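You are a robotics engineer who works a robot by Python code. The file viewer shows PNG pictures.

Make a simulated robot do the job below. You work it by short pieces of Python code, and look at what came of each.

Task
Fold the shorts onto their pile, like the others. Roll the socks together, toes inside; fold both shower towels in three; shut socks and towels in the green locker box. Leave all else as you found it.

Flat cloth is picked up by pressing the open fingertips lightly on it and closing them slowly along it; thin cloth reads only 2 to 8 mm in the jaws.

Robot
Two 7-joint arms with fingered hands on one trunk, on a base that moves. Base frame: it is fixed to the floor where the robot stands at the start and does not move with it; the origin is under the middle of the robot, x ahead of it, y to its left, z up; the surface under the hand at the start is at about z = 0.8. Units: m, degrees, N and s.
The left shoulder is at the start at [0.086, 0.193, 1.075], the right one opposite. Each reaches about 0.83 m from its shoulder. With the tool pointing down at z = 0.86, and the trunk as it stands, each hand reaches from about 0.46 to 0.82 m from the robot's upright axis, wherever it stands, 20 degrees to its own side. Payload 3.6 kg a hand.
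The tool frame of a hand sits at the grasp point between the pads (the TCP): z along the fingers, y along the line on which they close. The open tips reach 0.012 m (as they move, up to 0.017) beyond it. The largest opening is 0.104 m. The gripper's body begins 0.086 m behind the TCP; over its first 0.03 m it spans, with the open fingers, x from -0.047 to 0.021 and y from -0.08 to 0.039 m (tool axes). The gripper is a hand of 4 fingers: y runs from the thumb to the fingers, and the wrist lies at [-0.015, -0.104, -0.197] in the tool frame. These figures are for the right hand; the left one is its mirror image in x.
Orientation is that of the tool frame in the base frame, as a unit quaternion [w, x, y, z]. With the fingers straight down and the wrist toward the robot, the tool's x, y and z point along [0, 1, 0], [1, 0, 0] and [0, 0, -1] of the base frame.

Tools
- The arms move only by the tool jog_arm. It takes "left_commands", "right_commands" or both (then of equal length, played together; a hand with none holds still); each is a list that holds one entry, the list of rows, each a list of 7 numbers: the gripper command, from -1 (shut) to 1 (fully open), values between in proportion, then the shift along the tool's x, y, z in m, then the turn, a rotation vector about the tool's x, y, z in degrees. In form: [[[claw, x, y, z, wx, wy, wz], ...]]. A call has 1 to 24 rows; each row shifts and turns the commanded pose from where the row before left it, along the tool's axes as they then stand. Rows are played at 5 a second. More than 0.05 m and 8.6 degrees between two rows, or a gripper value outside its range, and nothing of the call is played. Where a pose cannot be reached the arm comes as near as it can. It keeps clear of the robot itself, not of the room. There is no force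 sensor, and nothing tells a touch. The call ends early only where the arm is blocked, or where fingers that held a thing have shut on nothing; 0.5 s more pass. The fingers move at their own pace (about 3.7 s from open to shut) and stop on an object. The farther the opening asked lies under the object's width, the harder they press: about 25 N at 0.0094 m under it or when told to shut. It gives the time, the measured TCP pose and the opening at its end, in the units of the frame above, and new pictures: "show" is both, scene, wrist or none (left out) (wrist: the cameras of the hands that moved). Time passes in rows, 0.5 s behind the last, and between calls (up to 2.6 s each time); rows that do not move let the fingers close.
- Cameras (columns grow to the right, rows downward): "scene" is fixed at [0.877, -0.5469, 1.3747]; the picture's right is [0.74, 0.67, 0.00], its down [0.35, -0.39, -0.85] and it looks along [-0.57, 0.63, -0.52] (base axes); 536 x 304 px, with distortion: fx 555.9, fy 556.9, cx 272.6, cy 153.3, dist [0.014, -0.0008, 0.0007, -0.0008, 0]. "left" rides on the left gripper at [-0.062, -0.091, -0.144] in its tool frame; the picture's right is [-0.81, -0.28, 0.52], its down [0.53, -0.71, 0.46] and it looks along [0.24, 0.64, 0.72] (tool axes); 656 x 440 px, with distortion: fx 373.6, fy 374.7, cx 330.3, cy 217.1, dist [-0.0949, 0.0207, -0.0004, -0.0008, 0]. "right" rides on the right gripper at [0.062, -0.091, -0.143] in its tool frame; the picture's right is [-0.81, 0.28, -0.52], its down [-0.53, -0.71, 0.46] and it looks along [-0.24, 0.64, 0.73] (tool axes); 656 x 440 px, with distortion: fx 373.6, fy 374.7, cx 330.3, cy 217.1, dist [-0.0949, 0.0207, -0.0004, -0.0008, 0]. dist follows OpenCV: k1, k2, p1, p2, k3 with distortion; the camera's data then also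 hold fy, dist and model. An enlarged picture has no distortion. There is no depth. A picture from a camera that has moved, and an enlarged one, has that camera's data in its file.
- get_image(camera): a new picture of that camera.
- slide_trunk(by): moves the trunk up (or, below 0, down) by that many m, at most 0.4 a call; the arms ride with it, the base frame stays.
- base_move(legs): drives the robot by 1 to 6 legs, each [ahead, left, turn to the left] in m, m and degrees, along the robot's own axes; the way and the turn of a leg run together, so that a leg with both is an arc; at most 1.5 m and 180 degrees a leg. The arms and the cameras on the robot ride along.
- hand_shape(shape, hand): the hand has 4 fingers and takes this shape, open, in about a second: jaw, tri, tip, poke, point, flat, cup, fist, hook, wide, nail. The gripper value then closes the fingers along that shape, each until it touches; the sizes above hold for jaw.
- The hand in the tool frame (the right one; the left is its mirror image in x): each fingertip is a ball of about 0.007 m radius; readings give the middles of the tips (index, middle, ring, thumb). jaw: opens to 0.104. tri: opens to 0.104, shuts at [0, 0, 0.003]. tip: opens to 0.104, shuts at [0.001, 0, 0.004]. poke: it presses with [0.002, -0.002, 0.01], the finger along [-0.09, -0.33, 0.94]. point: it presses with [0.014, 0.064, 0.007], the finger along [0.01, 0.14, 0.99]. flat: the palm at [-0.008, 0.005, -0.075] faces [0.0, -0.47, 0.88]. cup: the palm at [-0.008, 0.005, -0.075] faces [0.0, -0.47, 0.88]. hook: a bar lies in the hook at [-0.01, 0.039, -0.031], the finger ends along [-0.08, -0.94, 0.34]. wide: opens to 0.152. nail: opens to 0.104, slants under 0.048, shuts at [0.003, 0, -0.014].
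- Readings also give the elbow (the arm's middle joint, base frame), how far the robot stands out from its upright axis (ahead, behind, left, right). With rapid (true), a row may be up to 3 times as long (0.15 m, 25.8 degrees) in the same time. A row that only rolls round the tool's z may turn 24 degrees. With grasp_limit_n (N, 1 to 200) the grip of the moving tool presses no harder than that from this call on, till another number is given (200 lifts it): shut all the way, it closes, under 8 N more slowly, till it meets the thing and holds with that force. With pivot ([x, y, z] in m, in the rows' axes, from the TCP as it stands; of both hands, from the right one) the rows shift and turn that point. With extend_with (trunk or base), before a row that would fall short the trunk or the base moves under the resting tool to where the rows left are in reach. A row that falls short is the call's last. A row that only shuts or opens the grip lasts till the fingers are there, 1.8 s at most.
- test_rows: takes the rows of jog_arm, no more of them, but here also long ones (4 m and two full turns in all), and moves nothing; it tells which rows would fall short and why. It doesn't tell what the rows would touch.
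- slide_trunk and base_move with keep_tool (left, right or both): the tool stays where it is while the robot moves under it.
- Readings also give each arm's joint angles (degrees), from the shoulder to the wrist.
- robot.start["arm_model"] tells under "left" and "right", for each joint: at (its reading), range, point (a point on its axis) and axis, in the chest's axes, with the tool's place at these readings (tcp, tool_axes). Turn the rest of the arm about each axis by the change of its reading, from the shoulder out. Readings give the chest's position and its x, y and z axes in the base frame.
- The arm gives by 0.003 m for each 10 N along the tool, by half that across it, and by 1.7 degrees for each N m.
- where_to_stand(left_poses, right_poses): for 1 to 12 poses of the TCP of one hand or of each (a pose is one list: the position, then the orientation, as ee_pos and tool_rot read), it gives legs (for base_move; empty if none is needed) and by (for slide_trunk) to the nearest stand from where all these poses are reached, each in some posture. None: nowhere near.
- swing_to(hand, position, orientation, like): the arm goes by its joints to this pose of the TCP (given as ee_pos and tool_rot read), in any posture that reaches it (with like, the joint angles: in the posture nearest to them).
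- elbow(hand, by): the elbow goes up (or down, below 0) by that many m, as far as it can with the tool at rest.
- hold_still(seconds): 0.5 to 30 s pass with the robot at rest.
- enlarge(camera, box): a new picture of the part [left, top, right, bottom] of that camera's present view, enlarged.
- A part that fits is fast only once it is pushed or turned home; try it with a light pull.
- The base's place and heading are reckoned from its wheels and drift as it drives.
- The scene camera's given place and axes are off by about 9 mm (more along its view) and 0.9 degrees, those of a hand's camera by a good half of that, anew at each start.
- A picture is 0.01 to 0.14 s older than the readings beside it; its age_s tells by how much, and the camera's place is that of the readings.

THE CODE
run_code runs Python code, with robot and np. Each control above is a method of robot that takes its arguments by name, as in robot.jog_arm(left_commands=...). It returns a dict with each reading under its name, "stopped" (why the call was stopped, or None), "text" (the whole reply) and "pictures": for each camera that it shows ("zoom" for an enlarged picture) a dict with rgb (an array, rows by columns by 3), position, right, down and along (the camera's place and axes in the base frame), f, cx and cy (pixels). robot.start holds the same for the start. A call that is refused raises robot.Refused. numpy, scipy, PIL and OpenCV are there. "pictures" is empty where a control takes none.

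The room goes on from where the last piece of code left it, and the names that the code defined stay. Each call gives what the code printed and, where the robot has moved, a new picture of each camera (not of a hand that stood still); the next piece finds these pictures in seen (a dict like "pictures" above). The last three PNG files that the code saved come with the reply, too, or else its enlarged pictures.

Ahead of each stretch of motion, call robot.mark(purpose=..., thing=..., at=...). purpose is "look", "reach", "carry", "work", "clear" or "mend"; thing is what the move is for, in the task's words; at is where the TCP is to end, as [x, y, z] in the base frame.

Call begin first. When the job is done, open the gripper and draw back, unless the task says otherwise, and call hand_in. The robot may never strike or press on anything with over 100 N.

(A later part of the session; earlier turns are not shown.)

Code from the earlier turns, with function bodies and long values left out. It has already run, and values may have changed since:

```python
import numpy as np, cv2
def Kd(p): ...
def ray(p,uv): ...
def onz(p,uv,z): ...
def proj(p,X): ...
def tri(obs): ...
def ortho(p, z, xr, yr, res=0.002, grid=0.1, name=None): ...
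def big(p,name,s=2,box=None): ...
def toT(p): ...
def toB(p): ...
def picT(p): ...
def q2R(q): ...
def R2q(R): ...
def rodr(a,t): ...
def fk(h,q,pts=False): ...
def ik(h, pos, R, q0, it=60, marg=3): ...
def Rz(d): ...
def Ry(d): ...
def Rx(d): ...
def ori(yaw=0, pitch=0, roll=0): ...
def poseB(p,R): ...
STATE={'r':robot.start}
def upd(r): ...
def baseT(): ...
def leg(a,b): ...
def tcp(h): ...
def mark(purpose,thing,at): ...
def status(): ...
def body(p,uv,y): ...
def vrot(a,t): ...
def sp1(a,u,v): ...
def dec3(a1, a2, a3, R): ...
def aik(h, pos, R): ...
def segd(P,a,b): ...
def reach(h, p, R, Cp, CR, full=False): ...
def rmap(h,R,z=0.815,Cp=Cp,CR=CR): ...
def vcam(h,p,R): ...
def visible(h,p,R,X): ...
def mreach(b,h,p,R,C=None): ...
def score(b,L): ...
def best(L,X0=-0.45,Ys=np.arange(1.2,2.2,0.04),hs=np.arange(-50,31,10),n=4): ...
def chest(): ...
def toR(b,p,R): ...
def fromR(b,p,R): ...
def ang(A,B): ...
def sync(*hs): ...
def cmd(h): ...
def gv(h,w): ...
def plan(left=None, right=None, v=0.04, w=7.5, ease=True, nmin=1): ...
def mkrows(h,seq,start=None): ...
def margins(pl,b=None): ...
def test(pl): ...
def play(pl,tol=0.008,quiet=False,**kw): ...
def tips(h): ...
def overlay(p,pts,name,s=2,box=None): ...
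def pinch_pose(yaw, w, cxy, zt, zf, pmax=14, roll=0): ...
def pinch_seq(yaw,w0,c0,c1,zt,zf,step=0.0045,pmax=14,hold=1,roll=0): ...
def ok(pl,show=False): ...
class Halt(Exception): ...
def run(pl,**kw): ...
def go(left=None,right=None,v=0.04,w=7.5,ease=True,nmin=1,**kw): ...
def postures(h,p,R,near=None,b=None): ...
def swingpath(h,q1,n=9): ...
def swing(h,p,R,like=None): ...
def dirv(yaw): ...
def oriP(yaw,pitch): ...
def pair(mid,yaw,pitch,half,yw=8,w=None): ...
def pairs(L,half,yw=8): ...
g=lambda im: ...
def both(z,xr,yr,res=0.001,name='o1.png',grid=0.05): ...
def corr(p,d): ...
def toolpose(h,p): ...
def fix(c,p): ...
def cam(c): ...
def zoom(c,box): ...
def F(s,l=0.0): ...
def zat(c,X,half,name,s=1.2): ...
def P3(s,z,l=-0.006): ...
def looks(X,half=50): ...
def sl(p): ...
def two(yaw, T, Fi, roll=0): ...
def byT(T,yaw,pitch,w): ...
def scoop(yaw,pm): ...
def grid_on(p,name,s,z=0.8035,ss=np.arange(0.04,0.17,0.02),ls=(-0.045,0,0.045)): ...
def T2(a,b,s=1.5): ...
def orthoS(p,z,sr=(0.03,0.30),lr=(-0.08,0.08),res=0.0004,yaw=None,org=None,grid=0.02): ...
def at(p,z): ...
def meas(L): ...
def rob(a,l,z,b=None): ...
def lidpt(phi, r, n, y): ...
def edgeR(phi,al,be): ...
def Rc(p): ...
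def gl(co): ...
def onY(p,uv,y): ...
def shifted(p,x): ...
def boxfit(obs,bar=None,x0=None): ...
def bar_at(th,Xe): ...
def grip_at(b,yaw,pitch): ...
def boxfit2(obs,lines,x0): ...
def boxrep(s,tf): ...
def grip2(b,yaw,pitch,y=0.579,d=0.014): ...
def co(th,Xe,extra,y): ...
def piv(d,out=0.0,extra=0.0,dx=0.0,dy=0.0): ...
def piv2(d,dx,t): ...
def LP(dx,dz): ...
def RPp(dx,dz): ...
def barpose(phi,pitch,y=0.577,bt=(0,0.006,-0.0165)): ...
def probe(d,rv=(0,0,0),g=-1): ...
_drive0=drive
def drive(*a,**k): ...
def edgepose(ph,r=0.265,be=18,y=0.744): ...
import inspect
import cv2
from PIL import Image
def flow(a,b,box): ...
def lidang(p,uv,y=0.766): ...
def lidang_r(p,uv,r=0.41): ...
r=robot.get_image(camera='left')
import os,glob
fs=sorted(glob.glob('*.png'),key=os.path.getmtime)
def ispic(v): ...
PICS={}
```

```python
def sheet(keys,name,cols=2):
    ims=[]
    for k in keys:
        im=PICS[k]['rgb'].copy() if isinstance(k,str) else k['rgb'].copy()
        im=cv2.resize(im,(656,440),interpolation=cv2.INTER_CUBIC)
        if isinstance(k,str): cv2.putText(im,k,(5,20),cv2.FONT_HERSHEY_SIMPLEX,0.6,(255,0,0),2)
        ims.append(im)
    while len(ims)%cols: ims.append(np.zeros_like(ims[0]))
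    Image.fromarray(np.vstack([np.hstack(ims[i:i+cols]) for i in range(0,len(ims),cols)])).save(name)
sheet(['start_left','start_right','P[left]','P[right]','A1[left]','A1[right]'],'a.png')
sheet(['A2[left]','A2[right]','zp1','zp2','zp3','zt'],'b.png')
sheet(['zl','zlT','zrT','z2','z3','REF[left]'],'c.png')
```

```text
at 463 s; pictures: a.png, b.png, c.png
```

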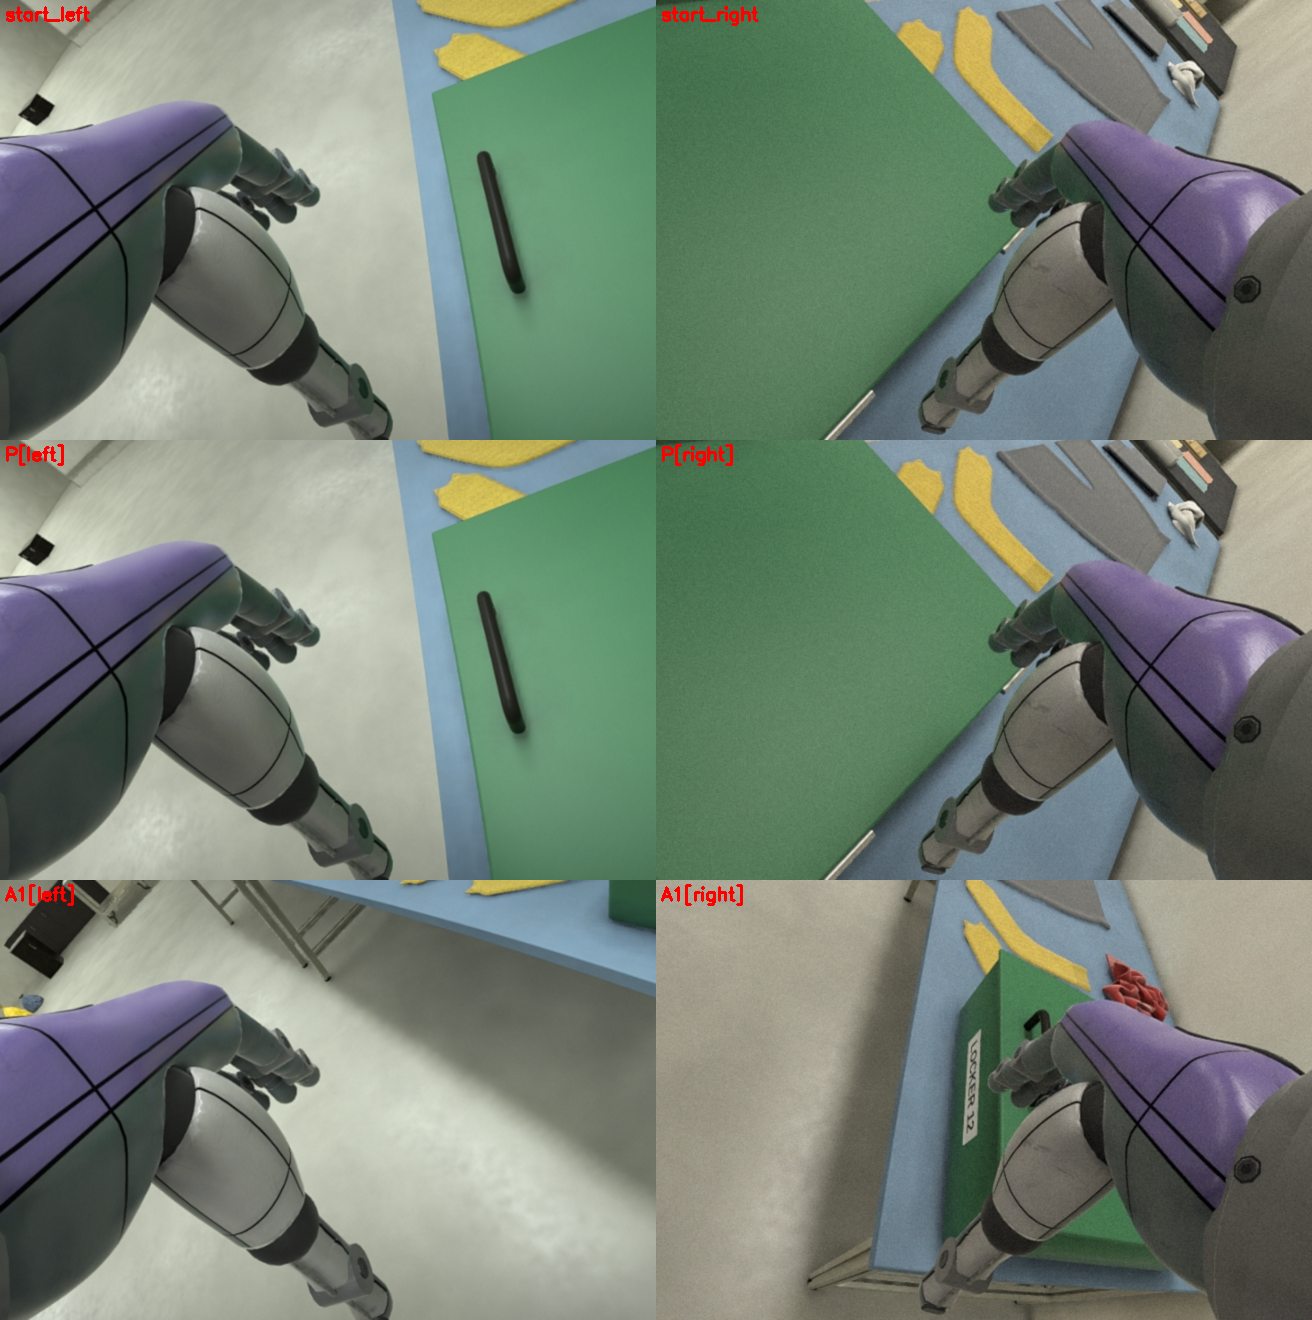

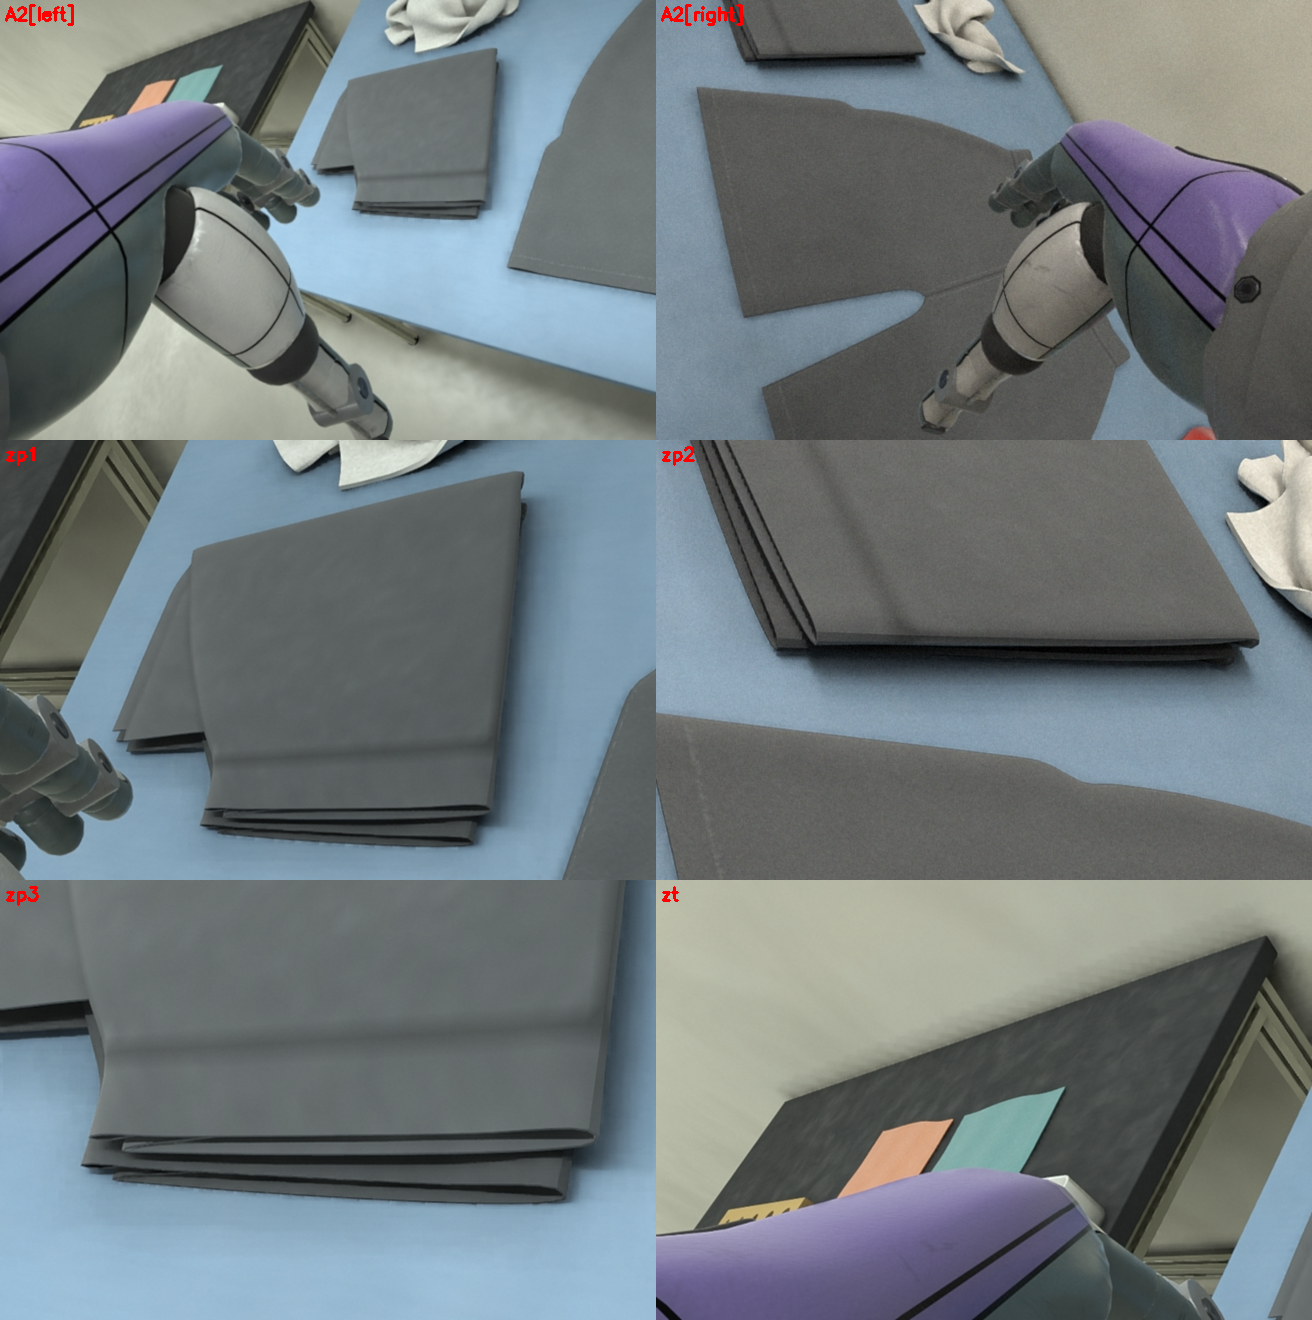

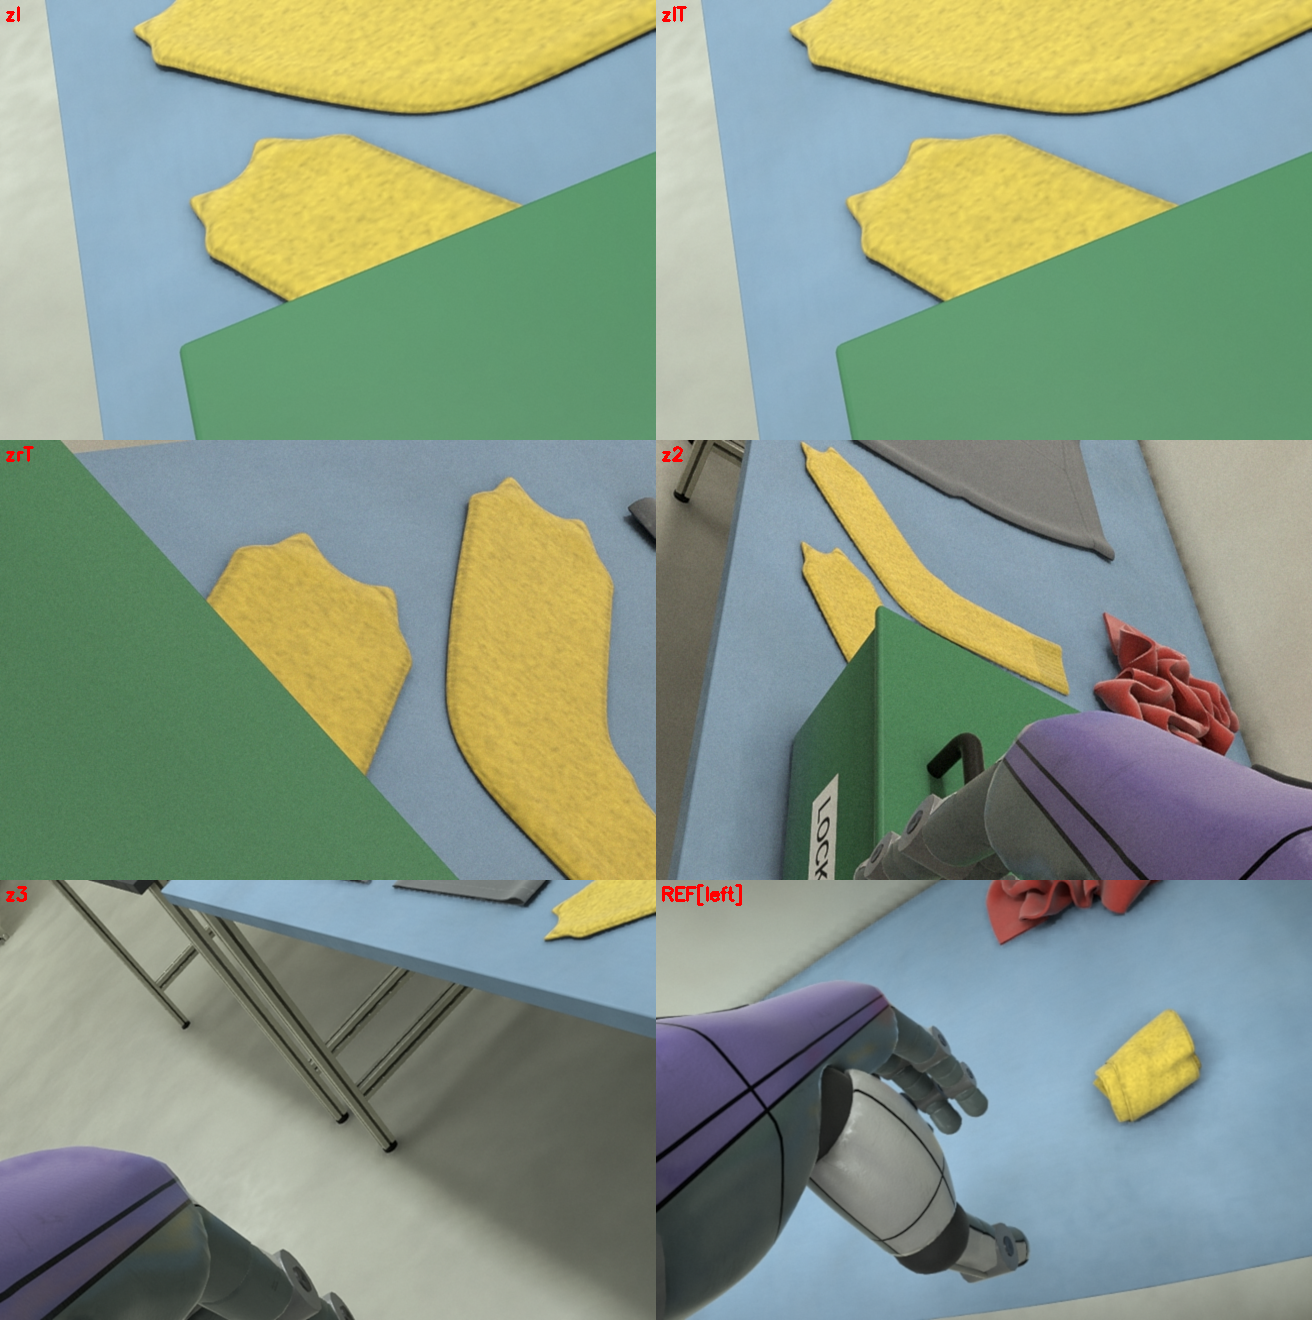

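```python
za=zoom('right',(335,360,455,440)); zb=zoom('right',(170,90,320,190)); zc=zoom('left',(130,270,340,440))
def crop(k,box,s=4):
    im=PICS[k]['rgb'][box[1]:box[3],box[0]:box[2]]; return {'rgb':cv2.resize(im,None,fx=s,fy=s,interpolation=cv2.INTER_CUBIC)}
sheet([za,zb,zc,crop('A1[left]',(0,60,150,160)),crop('A2[right]',(230,0,400,114)),crop('A2[left]',(370,0,540,114))],'a.png')
```

```text
at 463 s; pictures: a.png
```

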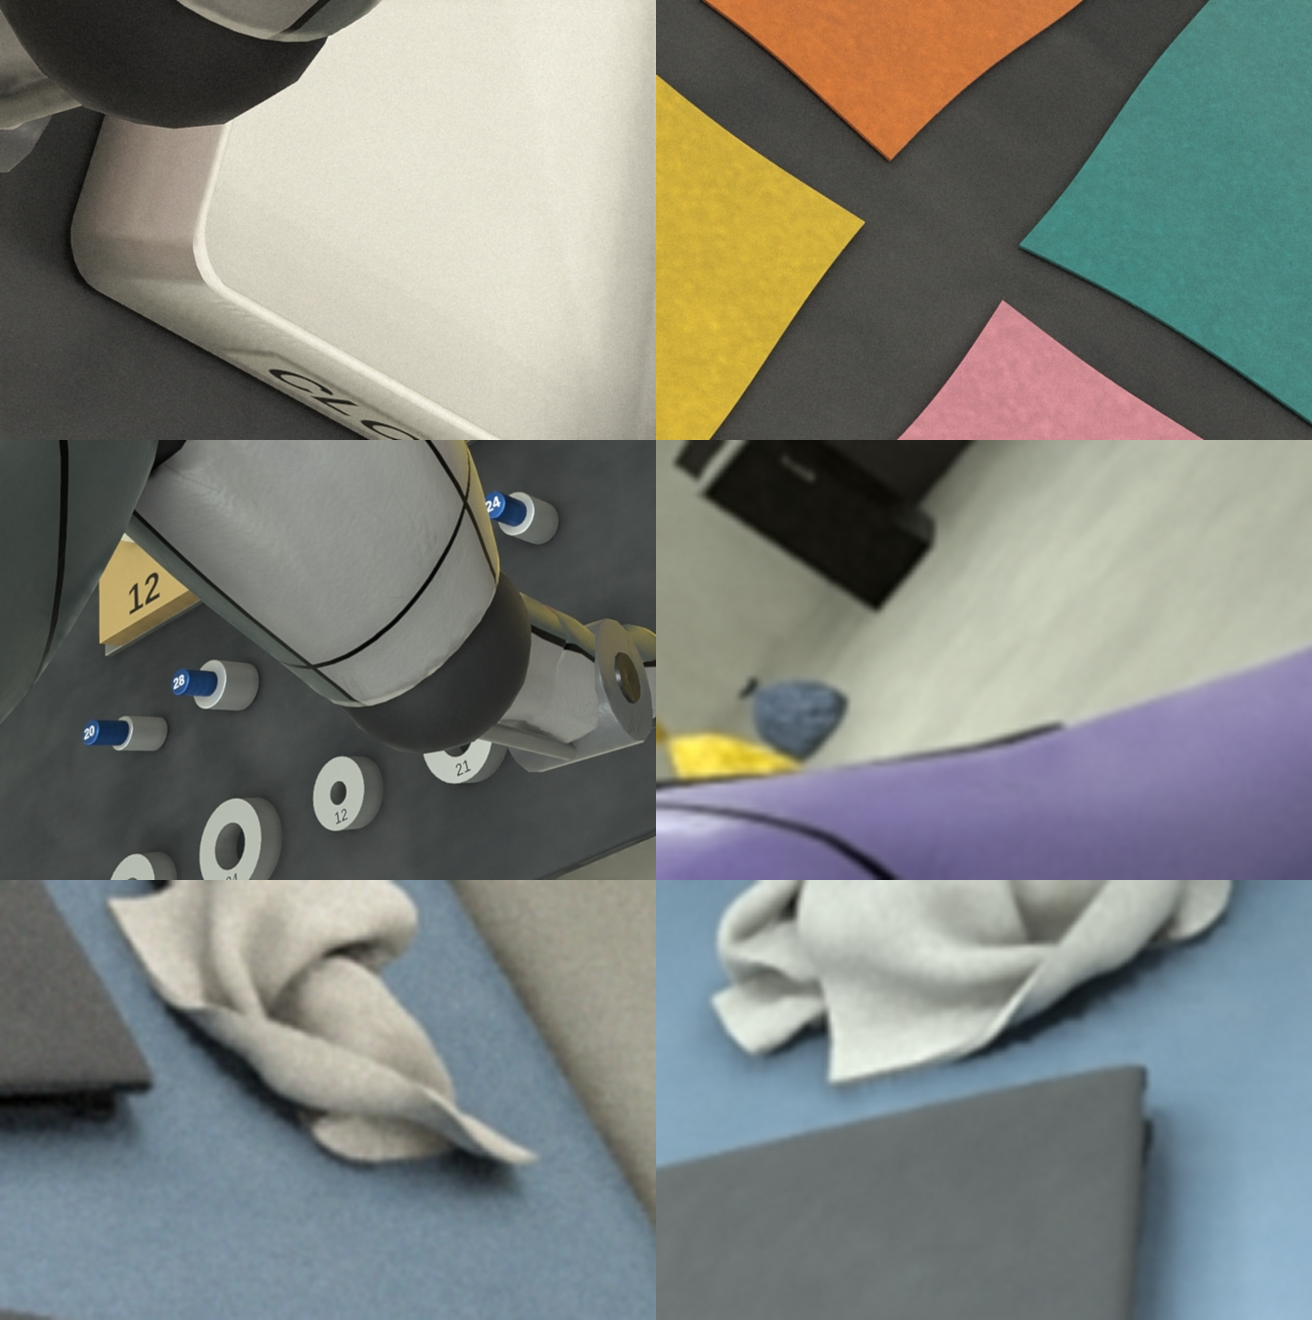

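```python
def vis(p,pt):
    try:
        uv=proj(p,np.array(pt)); uv=np.array(uv).ravel()
        d=np.array(pt)-np.array(p['position'])
        return (d@np.array(p['along'])>0) and 0<uv[0]<p['rgb'].shape[1] and 0<uv[1]<p['rgb'].shape[0], np.round(uv), round(np.linalg.norm(d),2)
    except Exception as e: return (False,str(e),0)
for nm,pt in (('white',(0.36,2.1,0.82)),('red',(0.36,1.1,0.82))):
    print(nm,[(k,)+tuple(vis(v,pt)[1:]) for k,v in PICS.items() if vis(v,pt)[0]])
```

```text
white [('P[right]', array([532.,  88.]), np.float64(1.72)), ('A2[right]', array([311.,  20.]), np.float64(0.87)), ('A2[left]', array([444.,   6.]), np.float64(0.84)), ('A3[left]', array([279., 133.]), np.float64(0.81)), ('A6[right]', array([396.,  54.]), np.float64(0.46)), ('A10[left]', array([140., 319.]), np.float64(0.71)), ('A11[left]', array([131., 248.]), np.float64(0.74)), ('A12[left]', array([211., 223.]), np.float64(0.84)), ('A13[right]', array([326., 148.]), np.float64(0.7)), ('A13[left]', array([391., 100.]), np.float64(0.71)), ('A14[right]', array([334.,  95.]), np.float64(0.65)), ('A14[left]', array([343.,  82.]), np.float64(0.66)), ('A15[left]', array([ 46., 266.]), np.float64(1.23)), ('cands[2]', array([343.,  82.]), np.float64(0.66)), ('cands[3]', array([131., 248.]), np.float64(0.74)), ('cands[4]', array([140., 319.]), np.float64(0.71)), ('REF[left]', array([ 45., 204.]), np.float64(1.21))]
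red [('seen[scene]', array([521.,  36.]), np.float64(1.81)), ('S0[scene]', array([521.,  36.]), np.float64(1.81)), ('zs', array([521.,  37.]), np.float64(1.81)), ('P[right]', array([464., 205.]), np.float64(0.79)), ('q', array([ 90., 335.]), np.float64(0.83)), ('A1[right]', array([481., 117.]), np.float64(1.12)), ('z2', array([512., 266.]), np.float64(1.12)), ('A3[right]', array([416., 396.]), np.float64(0.53)), ('A4[left]', array([ 31., 335.]), np.float64(0.64)), ('A5[left]', array([203., 227.]), np.float64(1.05)), ('A6[left]', array([225., 188.]), np.float64(1.13)), ('A7[left]', array([ 80., 359.]), np.float64(0.88)), ('A10[right]', array([582., 393.]), np.float64(0.81)), ('A11[right]', array([607., 337.]), np.float64(0.87)), ('A12[right]', array([524., 291.]), np.float64(0.97)), ('A15[left]', array([377.,  51.]), np.float64(0.66)), ('A15[right]', array([365., 125.]), np.float64(0.65)), ('A16[left]', array([ 32., 365.]), np.float64(0.64)), ('A18[left]', array([ 83., 218.]), np.float64(0.62)), ('A18[right]', array([385.,  49.]), np.float64(0.4)), ('A19[left]', array([118., 212.]), np.float64(0.65)), ('A19[right]', array([357.,  73.]), np.float64(0.38)), ('A20[left]', array([ 86., 219.]), np.float64(0.62)), ('A20[right]', array([437., 181.]), np.float64(0.72)), ('A21[left]', array([ 86., 219.]), np.float64(0.62)), ('A21[right]', array([335.,  79.]), np.float64(0.41)), ('A22[left]', array([ 57., 234.]), np.float64(0.58)), ('A22[right]', array([418., 158.]), np.float64(0.72)), ('A23[left]', array([123., 238.]), np.float64(0.77)), ('A23[right]', array([418., 158.]), np.float64(0.72)), ('A24[left]', array([ 90., 267.]), np.float64(0.82)), ('A24[right]', array([434., 139.]), np.float64(0.8)), ('v2', array([434., 139.]), np.float64(0.8)), ('cands[1]', array([481., 117.]), np.float64(1.12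)), ('REF[right]', array([317.,  39.]), np.float64(0.69)), ('PB[left]', array([ 90., 335.]), np.float64(0.83)), ('Lc', array([ 90., 335.]), np.float64(0.83)), ('PL', array([ 90., 335.]), np.float64(0.83)), ('OPENREF[left]', array([119., 345.]), np.float64(0.82)), ('start_scene', array([521.,  36.]), np.float64(1.81))]
at 463 s; pictures: none, as the robot has not moved
```

```python
def cropat(k,pt,half=0.22,size=(656,440)):
    p=PICS[k] if isinstance(k,str) else k
    uv=np.array(proj(p,np.array(pt))).ravel(); d=np.linalg.norm(np.array(pt)-np.array(p['position'])); h=p['f']*half/d
    s=size[0]/(2*h); M=np.array([[s,0,size[0]/2-s*uv[0]],[0,s,size[1]/2-s*uv[1]]])
    im=cv2.warpAffine(p['rgb'],M,size,flags=cv2.INTER_CUBIC)
    # pixel ticks
    for u in range(0,660,20):
        x=int(M[0,0]*u+M[0,2])
        if 0<x<size[0]: cv2.line(im,(x,0),(x,6),(255,255,0),1); cv2.putText(im,str(u),(x-12,18),0,0.35,(255,255,0),1)
    for v in range(0,445,20):
        y=int(M[1,1]*v+M[1,2])
        if 20<y<size[1]: cv2.line(im,(0,y),(6,y),(255,255,0),1); cv2.putText(im,str(v),(8,y+4),0,0.35,(255,255,0),1)
    if isinstance(k,str): cv2.putText(im,k,(500,430),0,0.6,(0,255,0),2)
    return {'rgb':im}
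sheet([cropat(k,(0.36,2.1,0.82)) for k in ('A3[left]','A6[right]','A13[right]','A13[left]','A14[right]','A14[left]')],'a.png')
sheet([cropat(k,(0.36,1.1,0.82),0.25) for k in ('A15[left]','A15[right]','A18[right]','A19[right]','A21[right]','REF[right]')],'b.png')
```

```text
at 463 s; pictures: a.png, b.png
```

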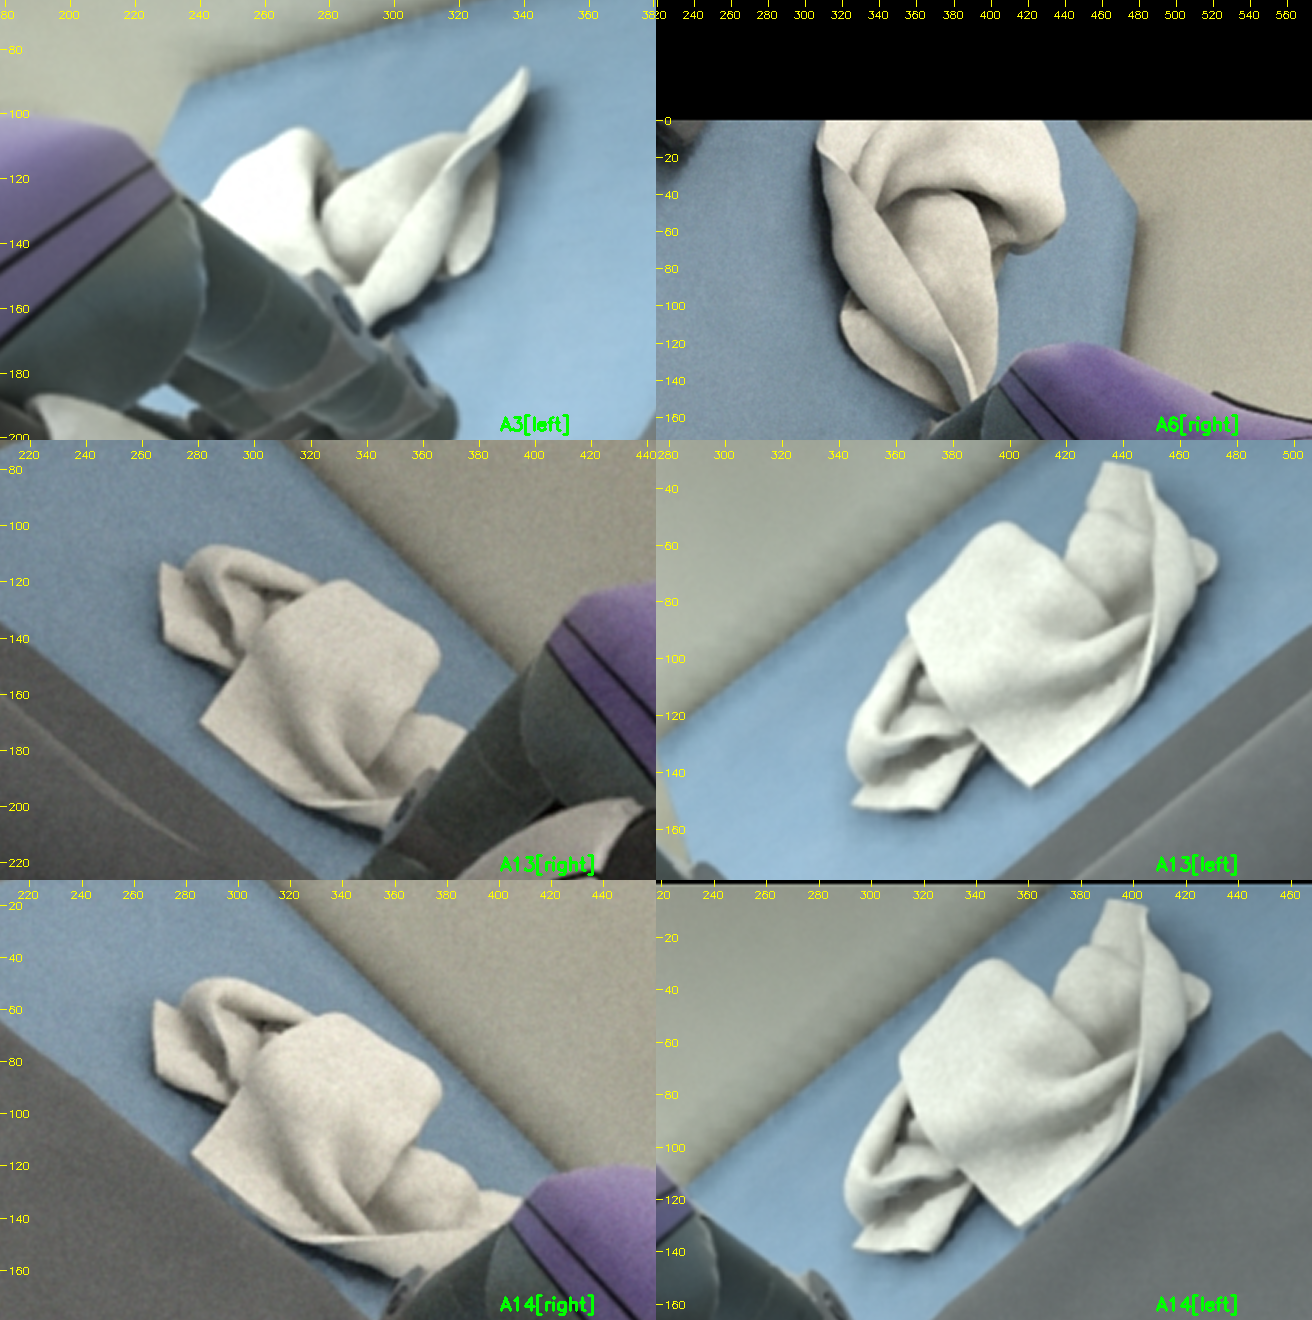

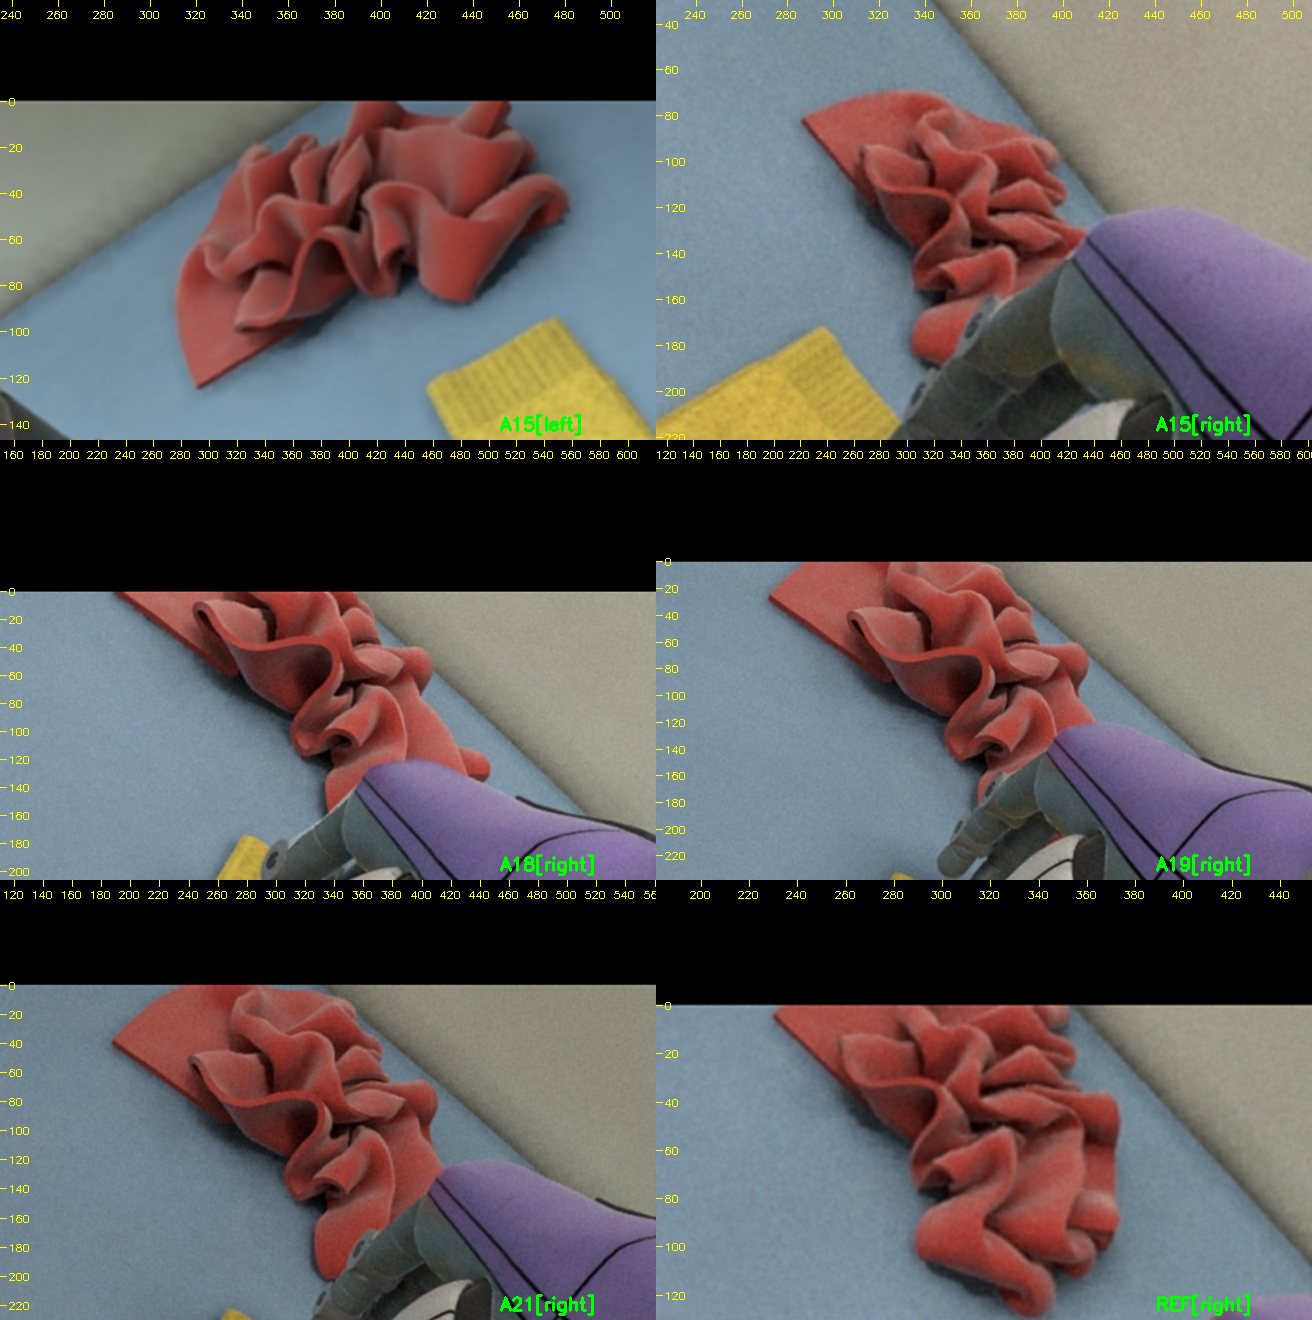

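```python
g=PICS
print('C1',tri([(g['A13[left]'],(407,145)),(g['A13[right]'],(281,169)),(g['A14[left]'],(356,130)),(g['A14[right]'],(282,115))]))
print('C2',tri([(g['A13[left]'],(345,151)),(g['A13[right]'],(267,113)),(g['A14[left]'],(293,138)),(g['A14[right]'],(268,56))]))
print('C3a',tri([(g['A13[left]'],(433,31)),(g['A14[left]'],(390,7)),(g['A3[left]'],(340,86))]))
print('C3b',tri([(g['A13[left]'],(449,33)),(g['A14[left]'],(405,9)),(g['A3[left]'],(340,86))]))
print('mid',onz(g['A13[left]'],(446,113),0.83),onz(g['A14[left]'],(399,99),0.83))
print('red1',tri([(g['A15[left]'],(290,124)),(g['A15[right]'],(287,82)),(g['A19[right]'],(228,20)),(g['A21[right]'],(187,39))]))
ims=[ortho(g[k],0.83,(0.15,0.58),(1.85,2.35),0.001,0.05) for k in ('A13[left]','A14[left]','A13[right]')]
print(type(ims[0]))
Image.fromarray(np.hstack([np.array(i) for i in ims])).save('a.png')
ims=[ortho(g[k],0.83,(0.15,0.58),(0.85,1.35),0.001,0.05) for k in ('A15[left]','REF[right]','A15[right]')]
Image.fromarray(np.hstack([np.array(i) for i in ims])).save('b.png')
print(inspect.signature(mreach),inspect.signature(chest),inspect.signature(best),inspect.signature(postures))
print(chest())
```

```text
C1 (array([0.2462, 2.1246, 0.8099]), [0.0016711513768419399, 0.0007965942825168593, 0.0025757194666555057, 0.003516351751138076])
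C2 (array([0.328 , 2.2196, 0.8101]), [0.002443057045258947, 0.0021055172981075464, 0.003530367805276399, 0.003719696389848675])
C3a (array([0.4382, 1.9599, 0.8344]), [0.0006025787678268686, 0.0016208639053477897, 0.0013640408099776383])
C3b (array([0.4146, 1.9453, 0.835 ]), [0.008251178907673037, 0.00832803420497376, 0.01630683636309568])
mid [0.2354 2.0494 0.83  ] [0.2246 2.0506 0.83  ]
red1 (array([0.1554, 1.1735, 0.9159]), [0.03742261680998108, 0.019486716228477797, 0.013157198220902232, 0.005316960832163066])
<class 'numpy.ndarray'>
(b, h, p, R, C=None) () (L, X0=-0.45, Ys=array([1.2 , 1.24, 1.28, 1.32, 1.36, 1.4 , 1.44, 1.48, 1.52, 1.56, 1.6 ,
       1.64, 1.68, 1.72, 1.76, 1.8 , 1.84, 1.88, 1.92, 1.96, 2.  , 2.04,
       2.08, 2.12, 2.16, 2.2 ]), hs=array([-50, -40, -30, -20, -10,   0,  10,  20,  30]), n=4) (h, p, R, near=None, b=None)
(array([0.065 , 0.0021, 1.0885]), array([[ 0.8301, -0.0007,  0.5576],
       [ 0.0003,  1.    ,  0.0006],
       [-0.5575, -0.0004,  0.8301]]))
at 463 s; pictures: a.png, b.png
```

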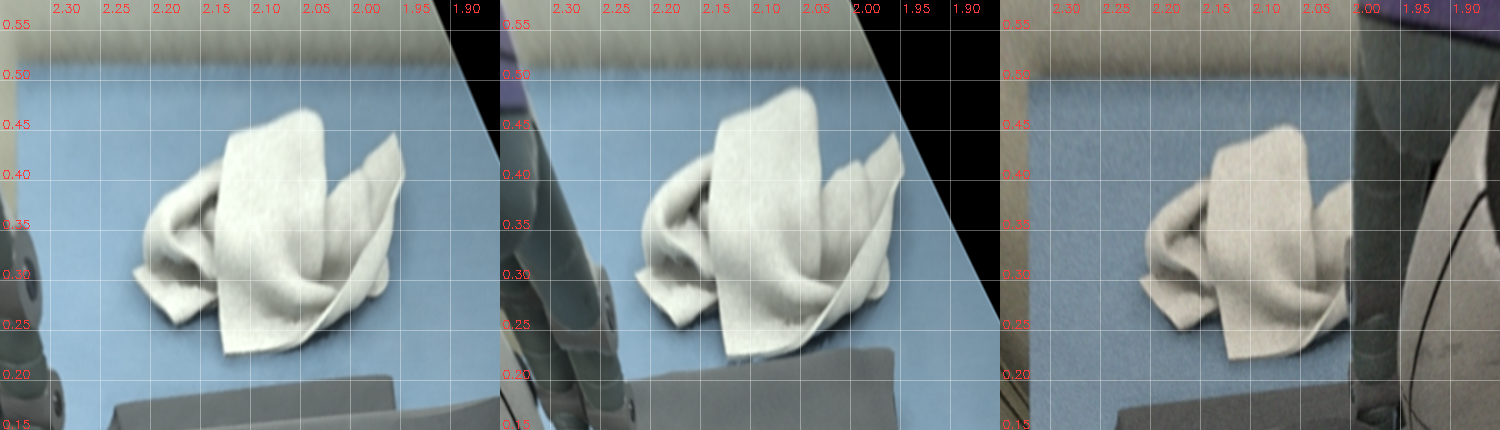

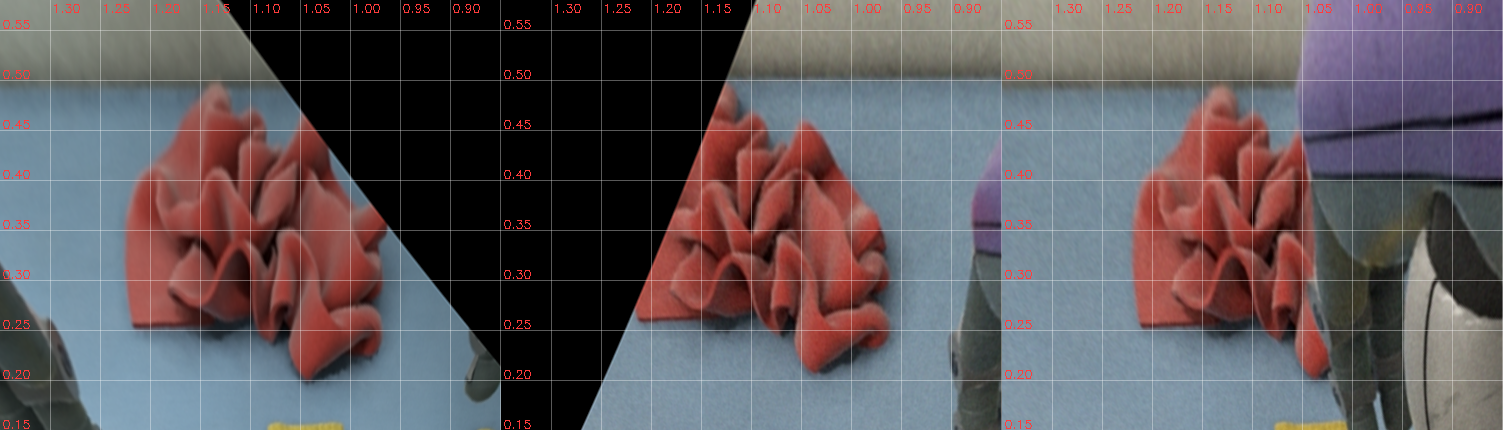

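```python
r=robot.hold_still if False else None
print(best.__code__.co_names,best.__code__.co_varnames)
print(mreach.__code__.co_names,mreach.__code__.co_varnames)
print(STATE.keys() if isinstance(STATE,dict) else type(STATE))
for k,v in STATE.items():
    if k not in('pictures','text'): print(k,v)
```

```text
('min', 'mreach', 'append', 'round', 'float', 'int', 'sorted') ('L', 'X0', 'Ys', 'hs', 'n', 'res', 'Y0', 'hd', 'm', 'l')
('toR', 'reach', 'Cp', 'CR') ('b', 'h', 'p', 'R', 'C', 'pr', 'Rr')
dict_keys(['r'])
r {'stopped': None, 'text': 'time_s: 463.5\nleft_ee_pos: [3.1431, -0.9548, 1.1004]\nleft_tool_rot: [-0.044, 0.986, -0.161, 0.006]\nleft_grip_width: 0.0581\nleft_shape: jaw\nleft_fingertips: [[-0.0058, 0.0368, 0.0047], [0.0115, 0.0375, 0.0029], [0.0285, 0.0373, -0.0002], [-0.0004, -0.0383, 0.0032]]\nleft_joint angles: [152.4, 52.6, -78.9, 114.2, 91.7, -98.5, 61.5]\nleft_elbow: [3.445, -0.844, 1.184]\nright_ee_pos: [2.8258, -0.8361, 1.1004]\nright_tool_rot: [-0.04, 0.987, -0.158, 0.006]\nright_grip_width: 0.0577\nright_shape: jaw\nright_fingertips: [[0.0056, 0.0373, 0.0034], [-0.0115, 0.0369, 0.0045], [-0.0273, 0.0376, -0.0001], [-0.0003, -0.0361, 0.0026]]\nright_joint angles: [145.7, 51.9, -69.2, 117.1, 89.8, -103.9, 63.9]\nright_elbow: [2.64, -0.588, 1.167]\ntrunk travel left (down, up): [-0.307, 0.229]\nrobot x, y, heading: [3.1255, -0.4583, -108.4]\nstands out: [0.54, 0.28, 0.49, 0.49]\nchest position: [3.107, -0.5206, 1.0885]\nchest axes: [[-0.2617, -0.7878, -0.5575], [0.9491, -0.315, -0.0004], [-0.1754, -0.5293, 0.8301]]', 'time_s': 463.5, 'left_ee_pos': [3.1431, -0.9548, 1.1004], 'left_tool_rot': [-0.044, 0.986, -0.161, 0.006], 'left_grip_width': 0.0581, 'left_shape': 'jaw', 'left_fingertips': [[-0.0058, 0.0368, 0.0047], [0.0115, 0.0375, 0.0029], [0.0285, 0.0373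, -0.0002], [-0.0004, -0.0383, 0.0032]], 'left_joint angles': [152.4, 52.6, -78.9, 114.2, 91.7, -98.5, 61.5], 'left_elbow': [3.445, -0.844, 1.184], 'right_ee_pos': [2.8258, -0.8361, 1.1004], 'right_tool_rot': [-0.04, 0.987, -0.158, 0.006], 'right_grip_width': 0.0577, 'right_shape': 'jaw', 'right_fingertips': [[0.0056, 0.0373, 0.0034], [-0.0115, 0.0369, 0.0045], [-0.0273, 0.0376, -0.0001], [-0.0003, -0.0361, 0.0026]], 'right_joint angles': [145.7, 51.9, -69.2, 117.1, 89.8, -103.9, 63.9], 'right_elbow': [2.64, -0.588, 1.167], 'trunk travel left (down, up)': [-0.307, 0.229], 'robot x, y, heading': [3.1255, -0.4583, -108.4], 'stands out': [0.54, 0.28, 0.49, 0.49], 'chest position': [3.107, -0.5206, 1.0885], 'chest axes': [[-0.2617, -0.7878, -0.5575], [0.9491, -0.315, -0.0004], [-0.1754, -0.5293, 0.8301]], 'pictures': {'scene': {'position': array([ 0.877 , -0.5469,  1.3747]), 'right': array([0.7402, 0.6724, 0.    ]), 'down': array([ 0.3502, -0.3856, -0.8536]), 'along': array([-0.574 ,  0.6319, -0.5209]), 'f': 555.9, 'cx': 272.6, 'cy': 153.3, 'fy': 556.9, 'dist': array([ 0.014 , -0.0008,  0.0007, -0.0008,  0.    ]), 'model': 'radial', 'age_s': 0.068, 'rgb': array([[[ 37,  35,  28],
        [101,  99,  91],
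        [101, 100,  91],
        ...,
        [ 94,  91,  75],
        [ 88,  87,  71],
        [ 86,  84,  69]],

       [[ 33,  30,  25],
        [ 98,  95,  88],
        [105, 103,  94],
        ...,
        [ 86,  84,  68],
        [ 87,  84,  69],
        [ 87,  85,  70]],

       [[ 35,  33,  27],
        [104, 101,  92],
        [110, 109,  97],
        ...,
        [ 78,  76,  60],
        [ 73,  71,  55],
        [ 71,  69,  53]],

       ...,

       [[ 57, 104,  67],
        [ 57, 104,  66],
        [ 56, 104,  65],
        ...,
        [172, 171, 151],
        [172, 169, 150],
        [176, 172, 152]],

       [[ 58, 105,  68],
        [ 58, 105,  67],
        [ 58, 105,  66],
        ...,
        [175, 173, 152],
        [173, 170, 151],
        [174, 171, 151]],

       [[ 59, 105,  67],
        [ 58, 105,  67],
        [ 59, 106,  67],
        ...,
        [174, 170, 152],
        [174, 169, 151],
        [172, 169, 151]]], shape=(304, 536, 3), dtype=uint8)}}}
at 463 s; pictures: none, as the robot has not moved
```

```python
import itertools,time
C1=np.array([0.262,2.11,0.812]); C3=np.array([0.405,1.965,0.835])
t0=time.time()
for X0 in (-0.45,):
  for hd in (0,10,20,30,40):
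    for Y0 in (1.75,1.85,1.95):
        b=(X0,Y0,hd)
        ml=max((mreach(b,'left',C1,ori(yw,pt)),yw,pt) for yw in(-45,0,30) for pt in (0,20))
        mr=max((mreach(b,'right',C3,ori(yw,pt)),yw,pt) for yw in(30,50) for pt in (20,35,45))
        print(b,np.round(ml),np.round(mr))
print(time.time()-t0)
```

```text
(-0.45, 1.75, 0) [68.  0. 20.] [-99  50  45]
(-0.45, 1.85, 0) [59.  0. 20.] [-99  50  45]
(-0.45, 1.95, 0) [56.  0. 20.] [-99  50  45]
(-0.45, 1.75, 10) [63.  0. 20.] [-99  50  45]
(-0.45, 1.85, 10) [57.  0. 20.] [-99  50  45]
(-0.45, 1.95, 10) [47.  0. 20.] [32. 30. 45.]
(-0.45, 1.75, 20) [45.  0. 20.] [-99  50  45]
(-0.45, 1.85, 20) [40.  0. 20.] [42. 30. 45.]
(-0.45, 1.95, 20) [30.  0. 20.] [51. 30. 45.]
(-0.45, 1.75, 30) [17.  0. 20.] [41. 30. 45.]
(-0.45, 1.85, 30) [20.  0. 20.] [56. 30. 35.]
(-0.45, 1.95, 30) [12.  0. 20.] [63. 30. 35.]
(-0.45, 1.75, 40) [-99  30  20] [57. 30. 45.]
(-0.45, 1.85, 40) [-99  30  20] [67. 30. 35.]
(-0.45, 1.95, 40) [-99  30  20] [71. 30. 35.]
0.14426445960998535
at 463 s; pictures: none, as the robot has not moved
```

```python
mark('reach','white shower towel',rob(0.47,0,1.10,(-0.47,1.88,22)))
drive((-0.62,2.15,10),(-0.47,1.88,22))
status()
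W0={c:cam(c) for c in ('left','right')}
both(0.8015,(-0.3,0.6),(1.6,2.45),0.001,'o1.png',0.05)
```

```text
legs [[-0.077, -0.942, 8.4], [0.07, -0.301, 12.0]] base [-0.4818  1.8817 21.3   ]
t 474.9 base [-0.4818  1.8817 21.3   ] chest [-0.4163  1.9083  1.0885] trunk [-0.307, 0.229]
left [-0.1043  2.2124  1.1007] z [-0.0842 -0.0316 -0.996 ] y [ 0.9289  0.3593 -0.0899] w 0.0581 q [152.4, 52.5, -78.9, 114.2, 91.7, -98.5, 61.5] elb [-0.3825  2.3754  1.184 ]
right [0.0061 1.8921 1.1002] z [-0.0748 -0.0282 -0.9968] y [ 0.9289  0.3615 -0.0799] w 0.0577 q [145.7, 51.9, -69.2, 117.1, 89.8, -103.9, 63.9] elb [-0.0679  1.5928  1.167 ]
at 475 s; pictures: scene, right, left, o1.png
```

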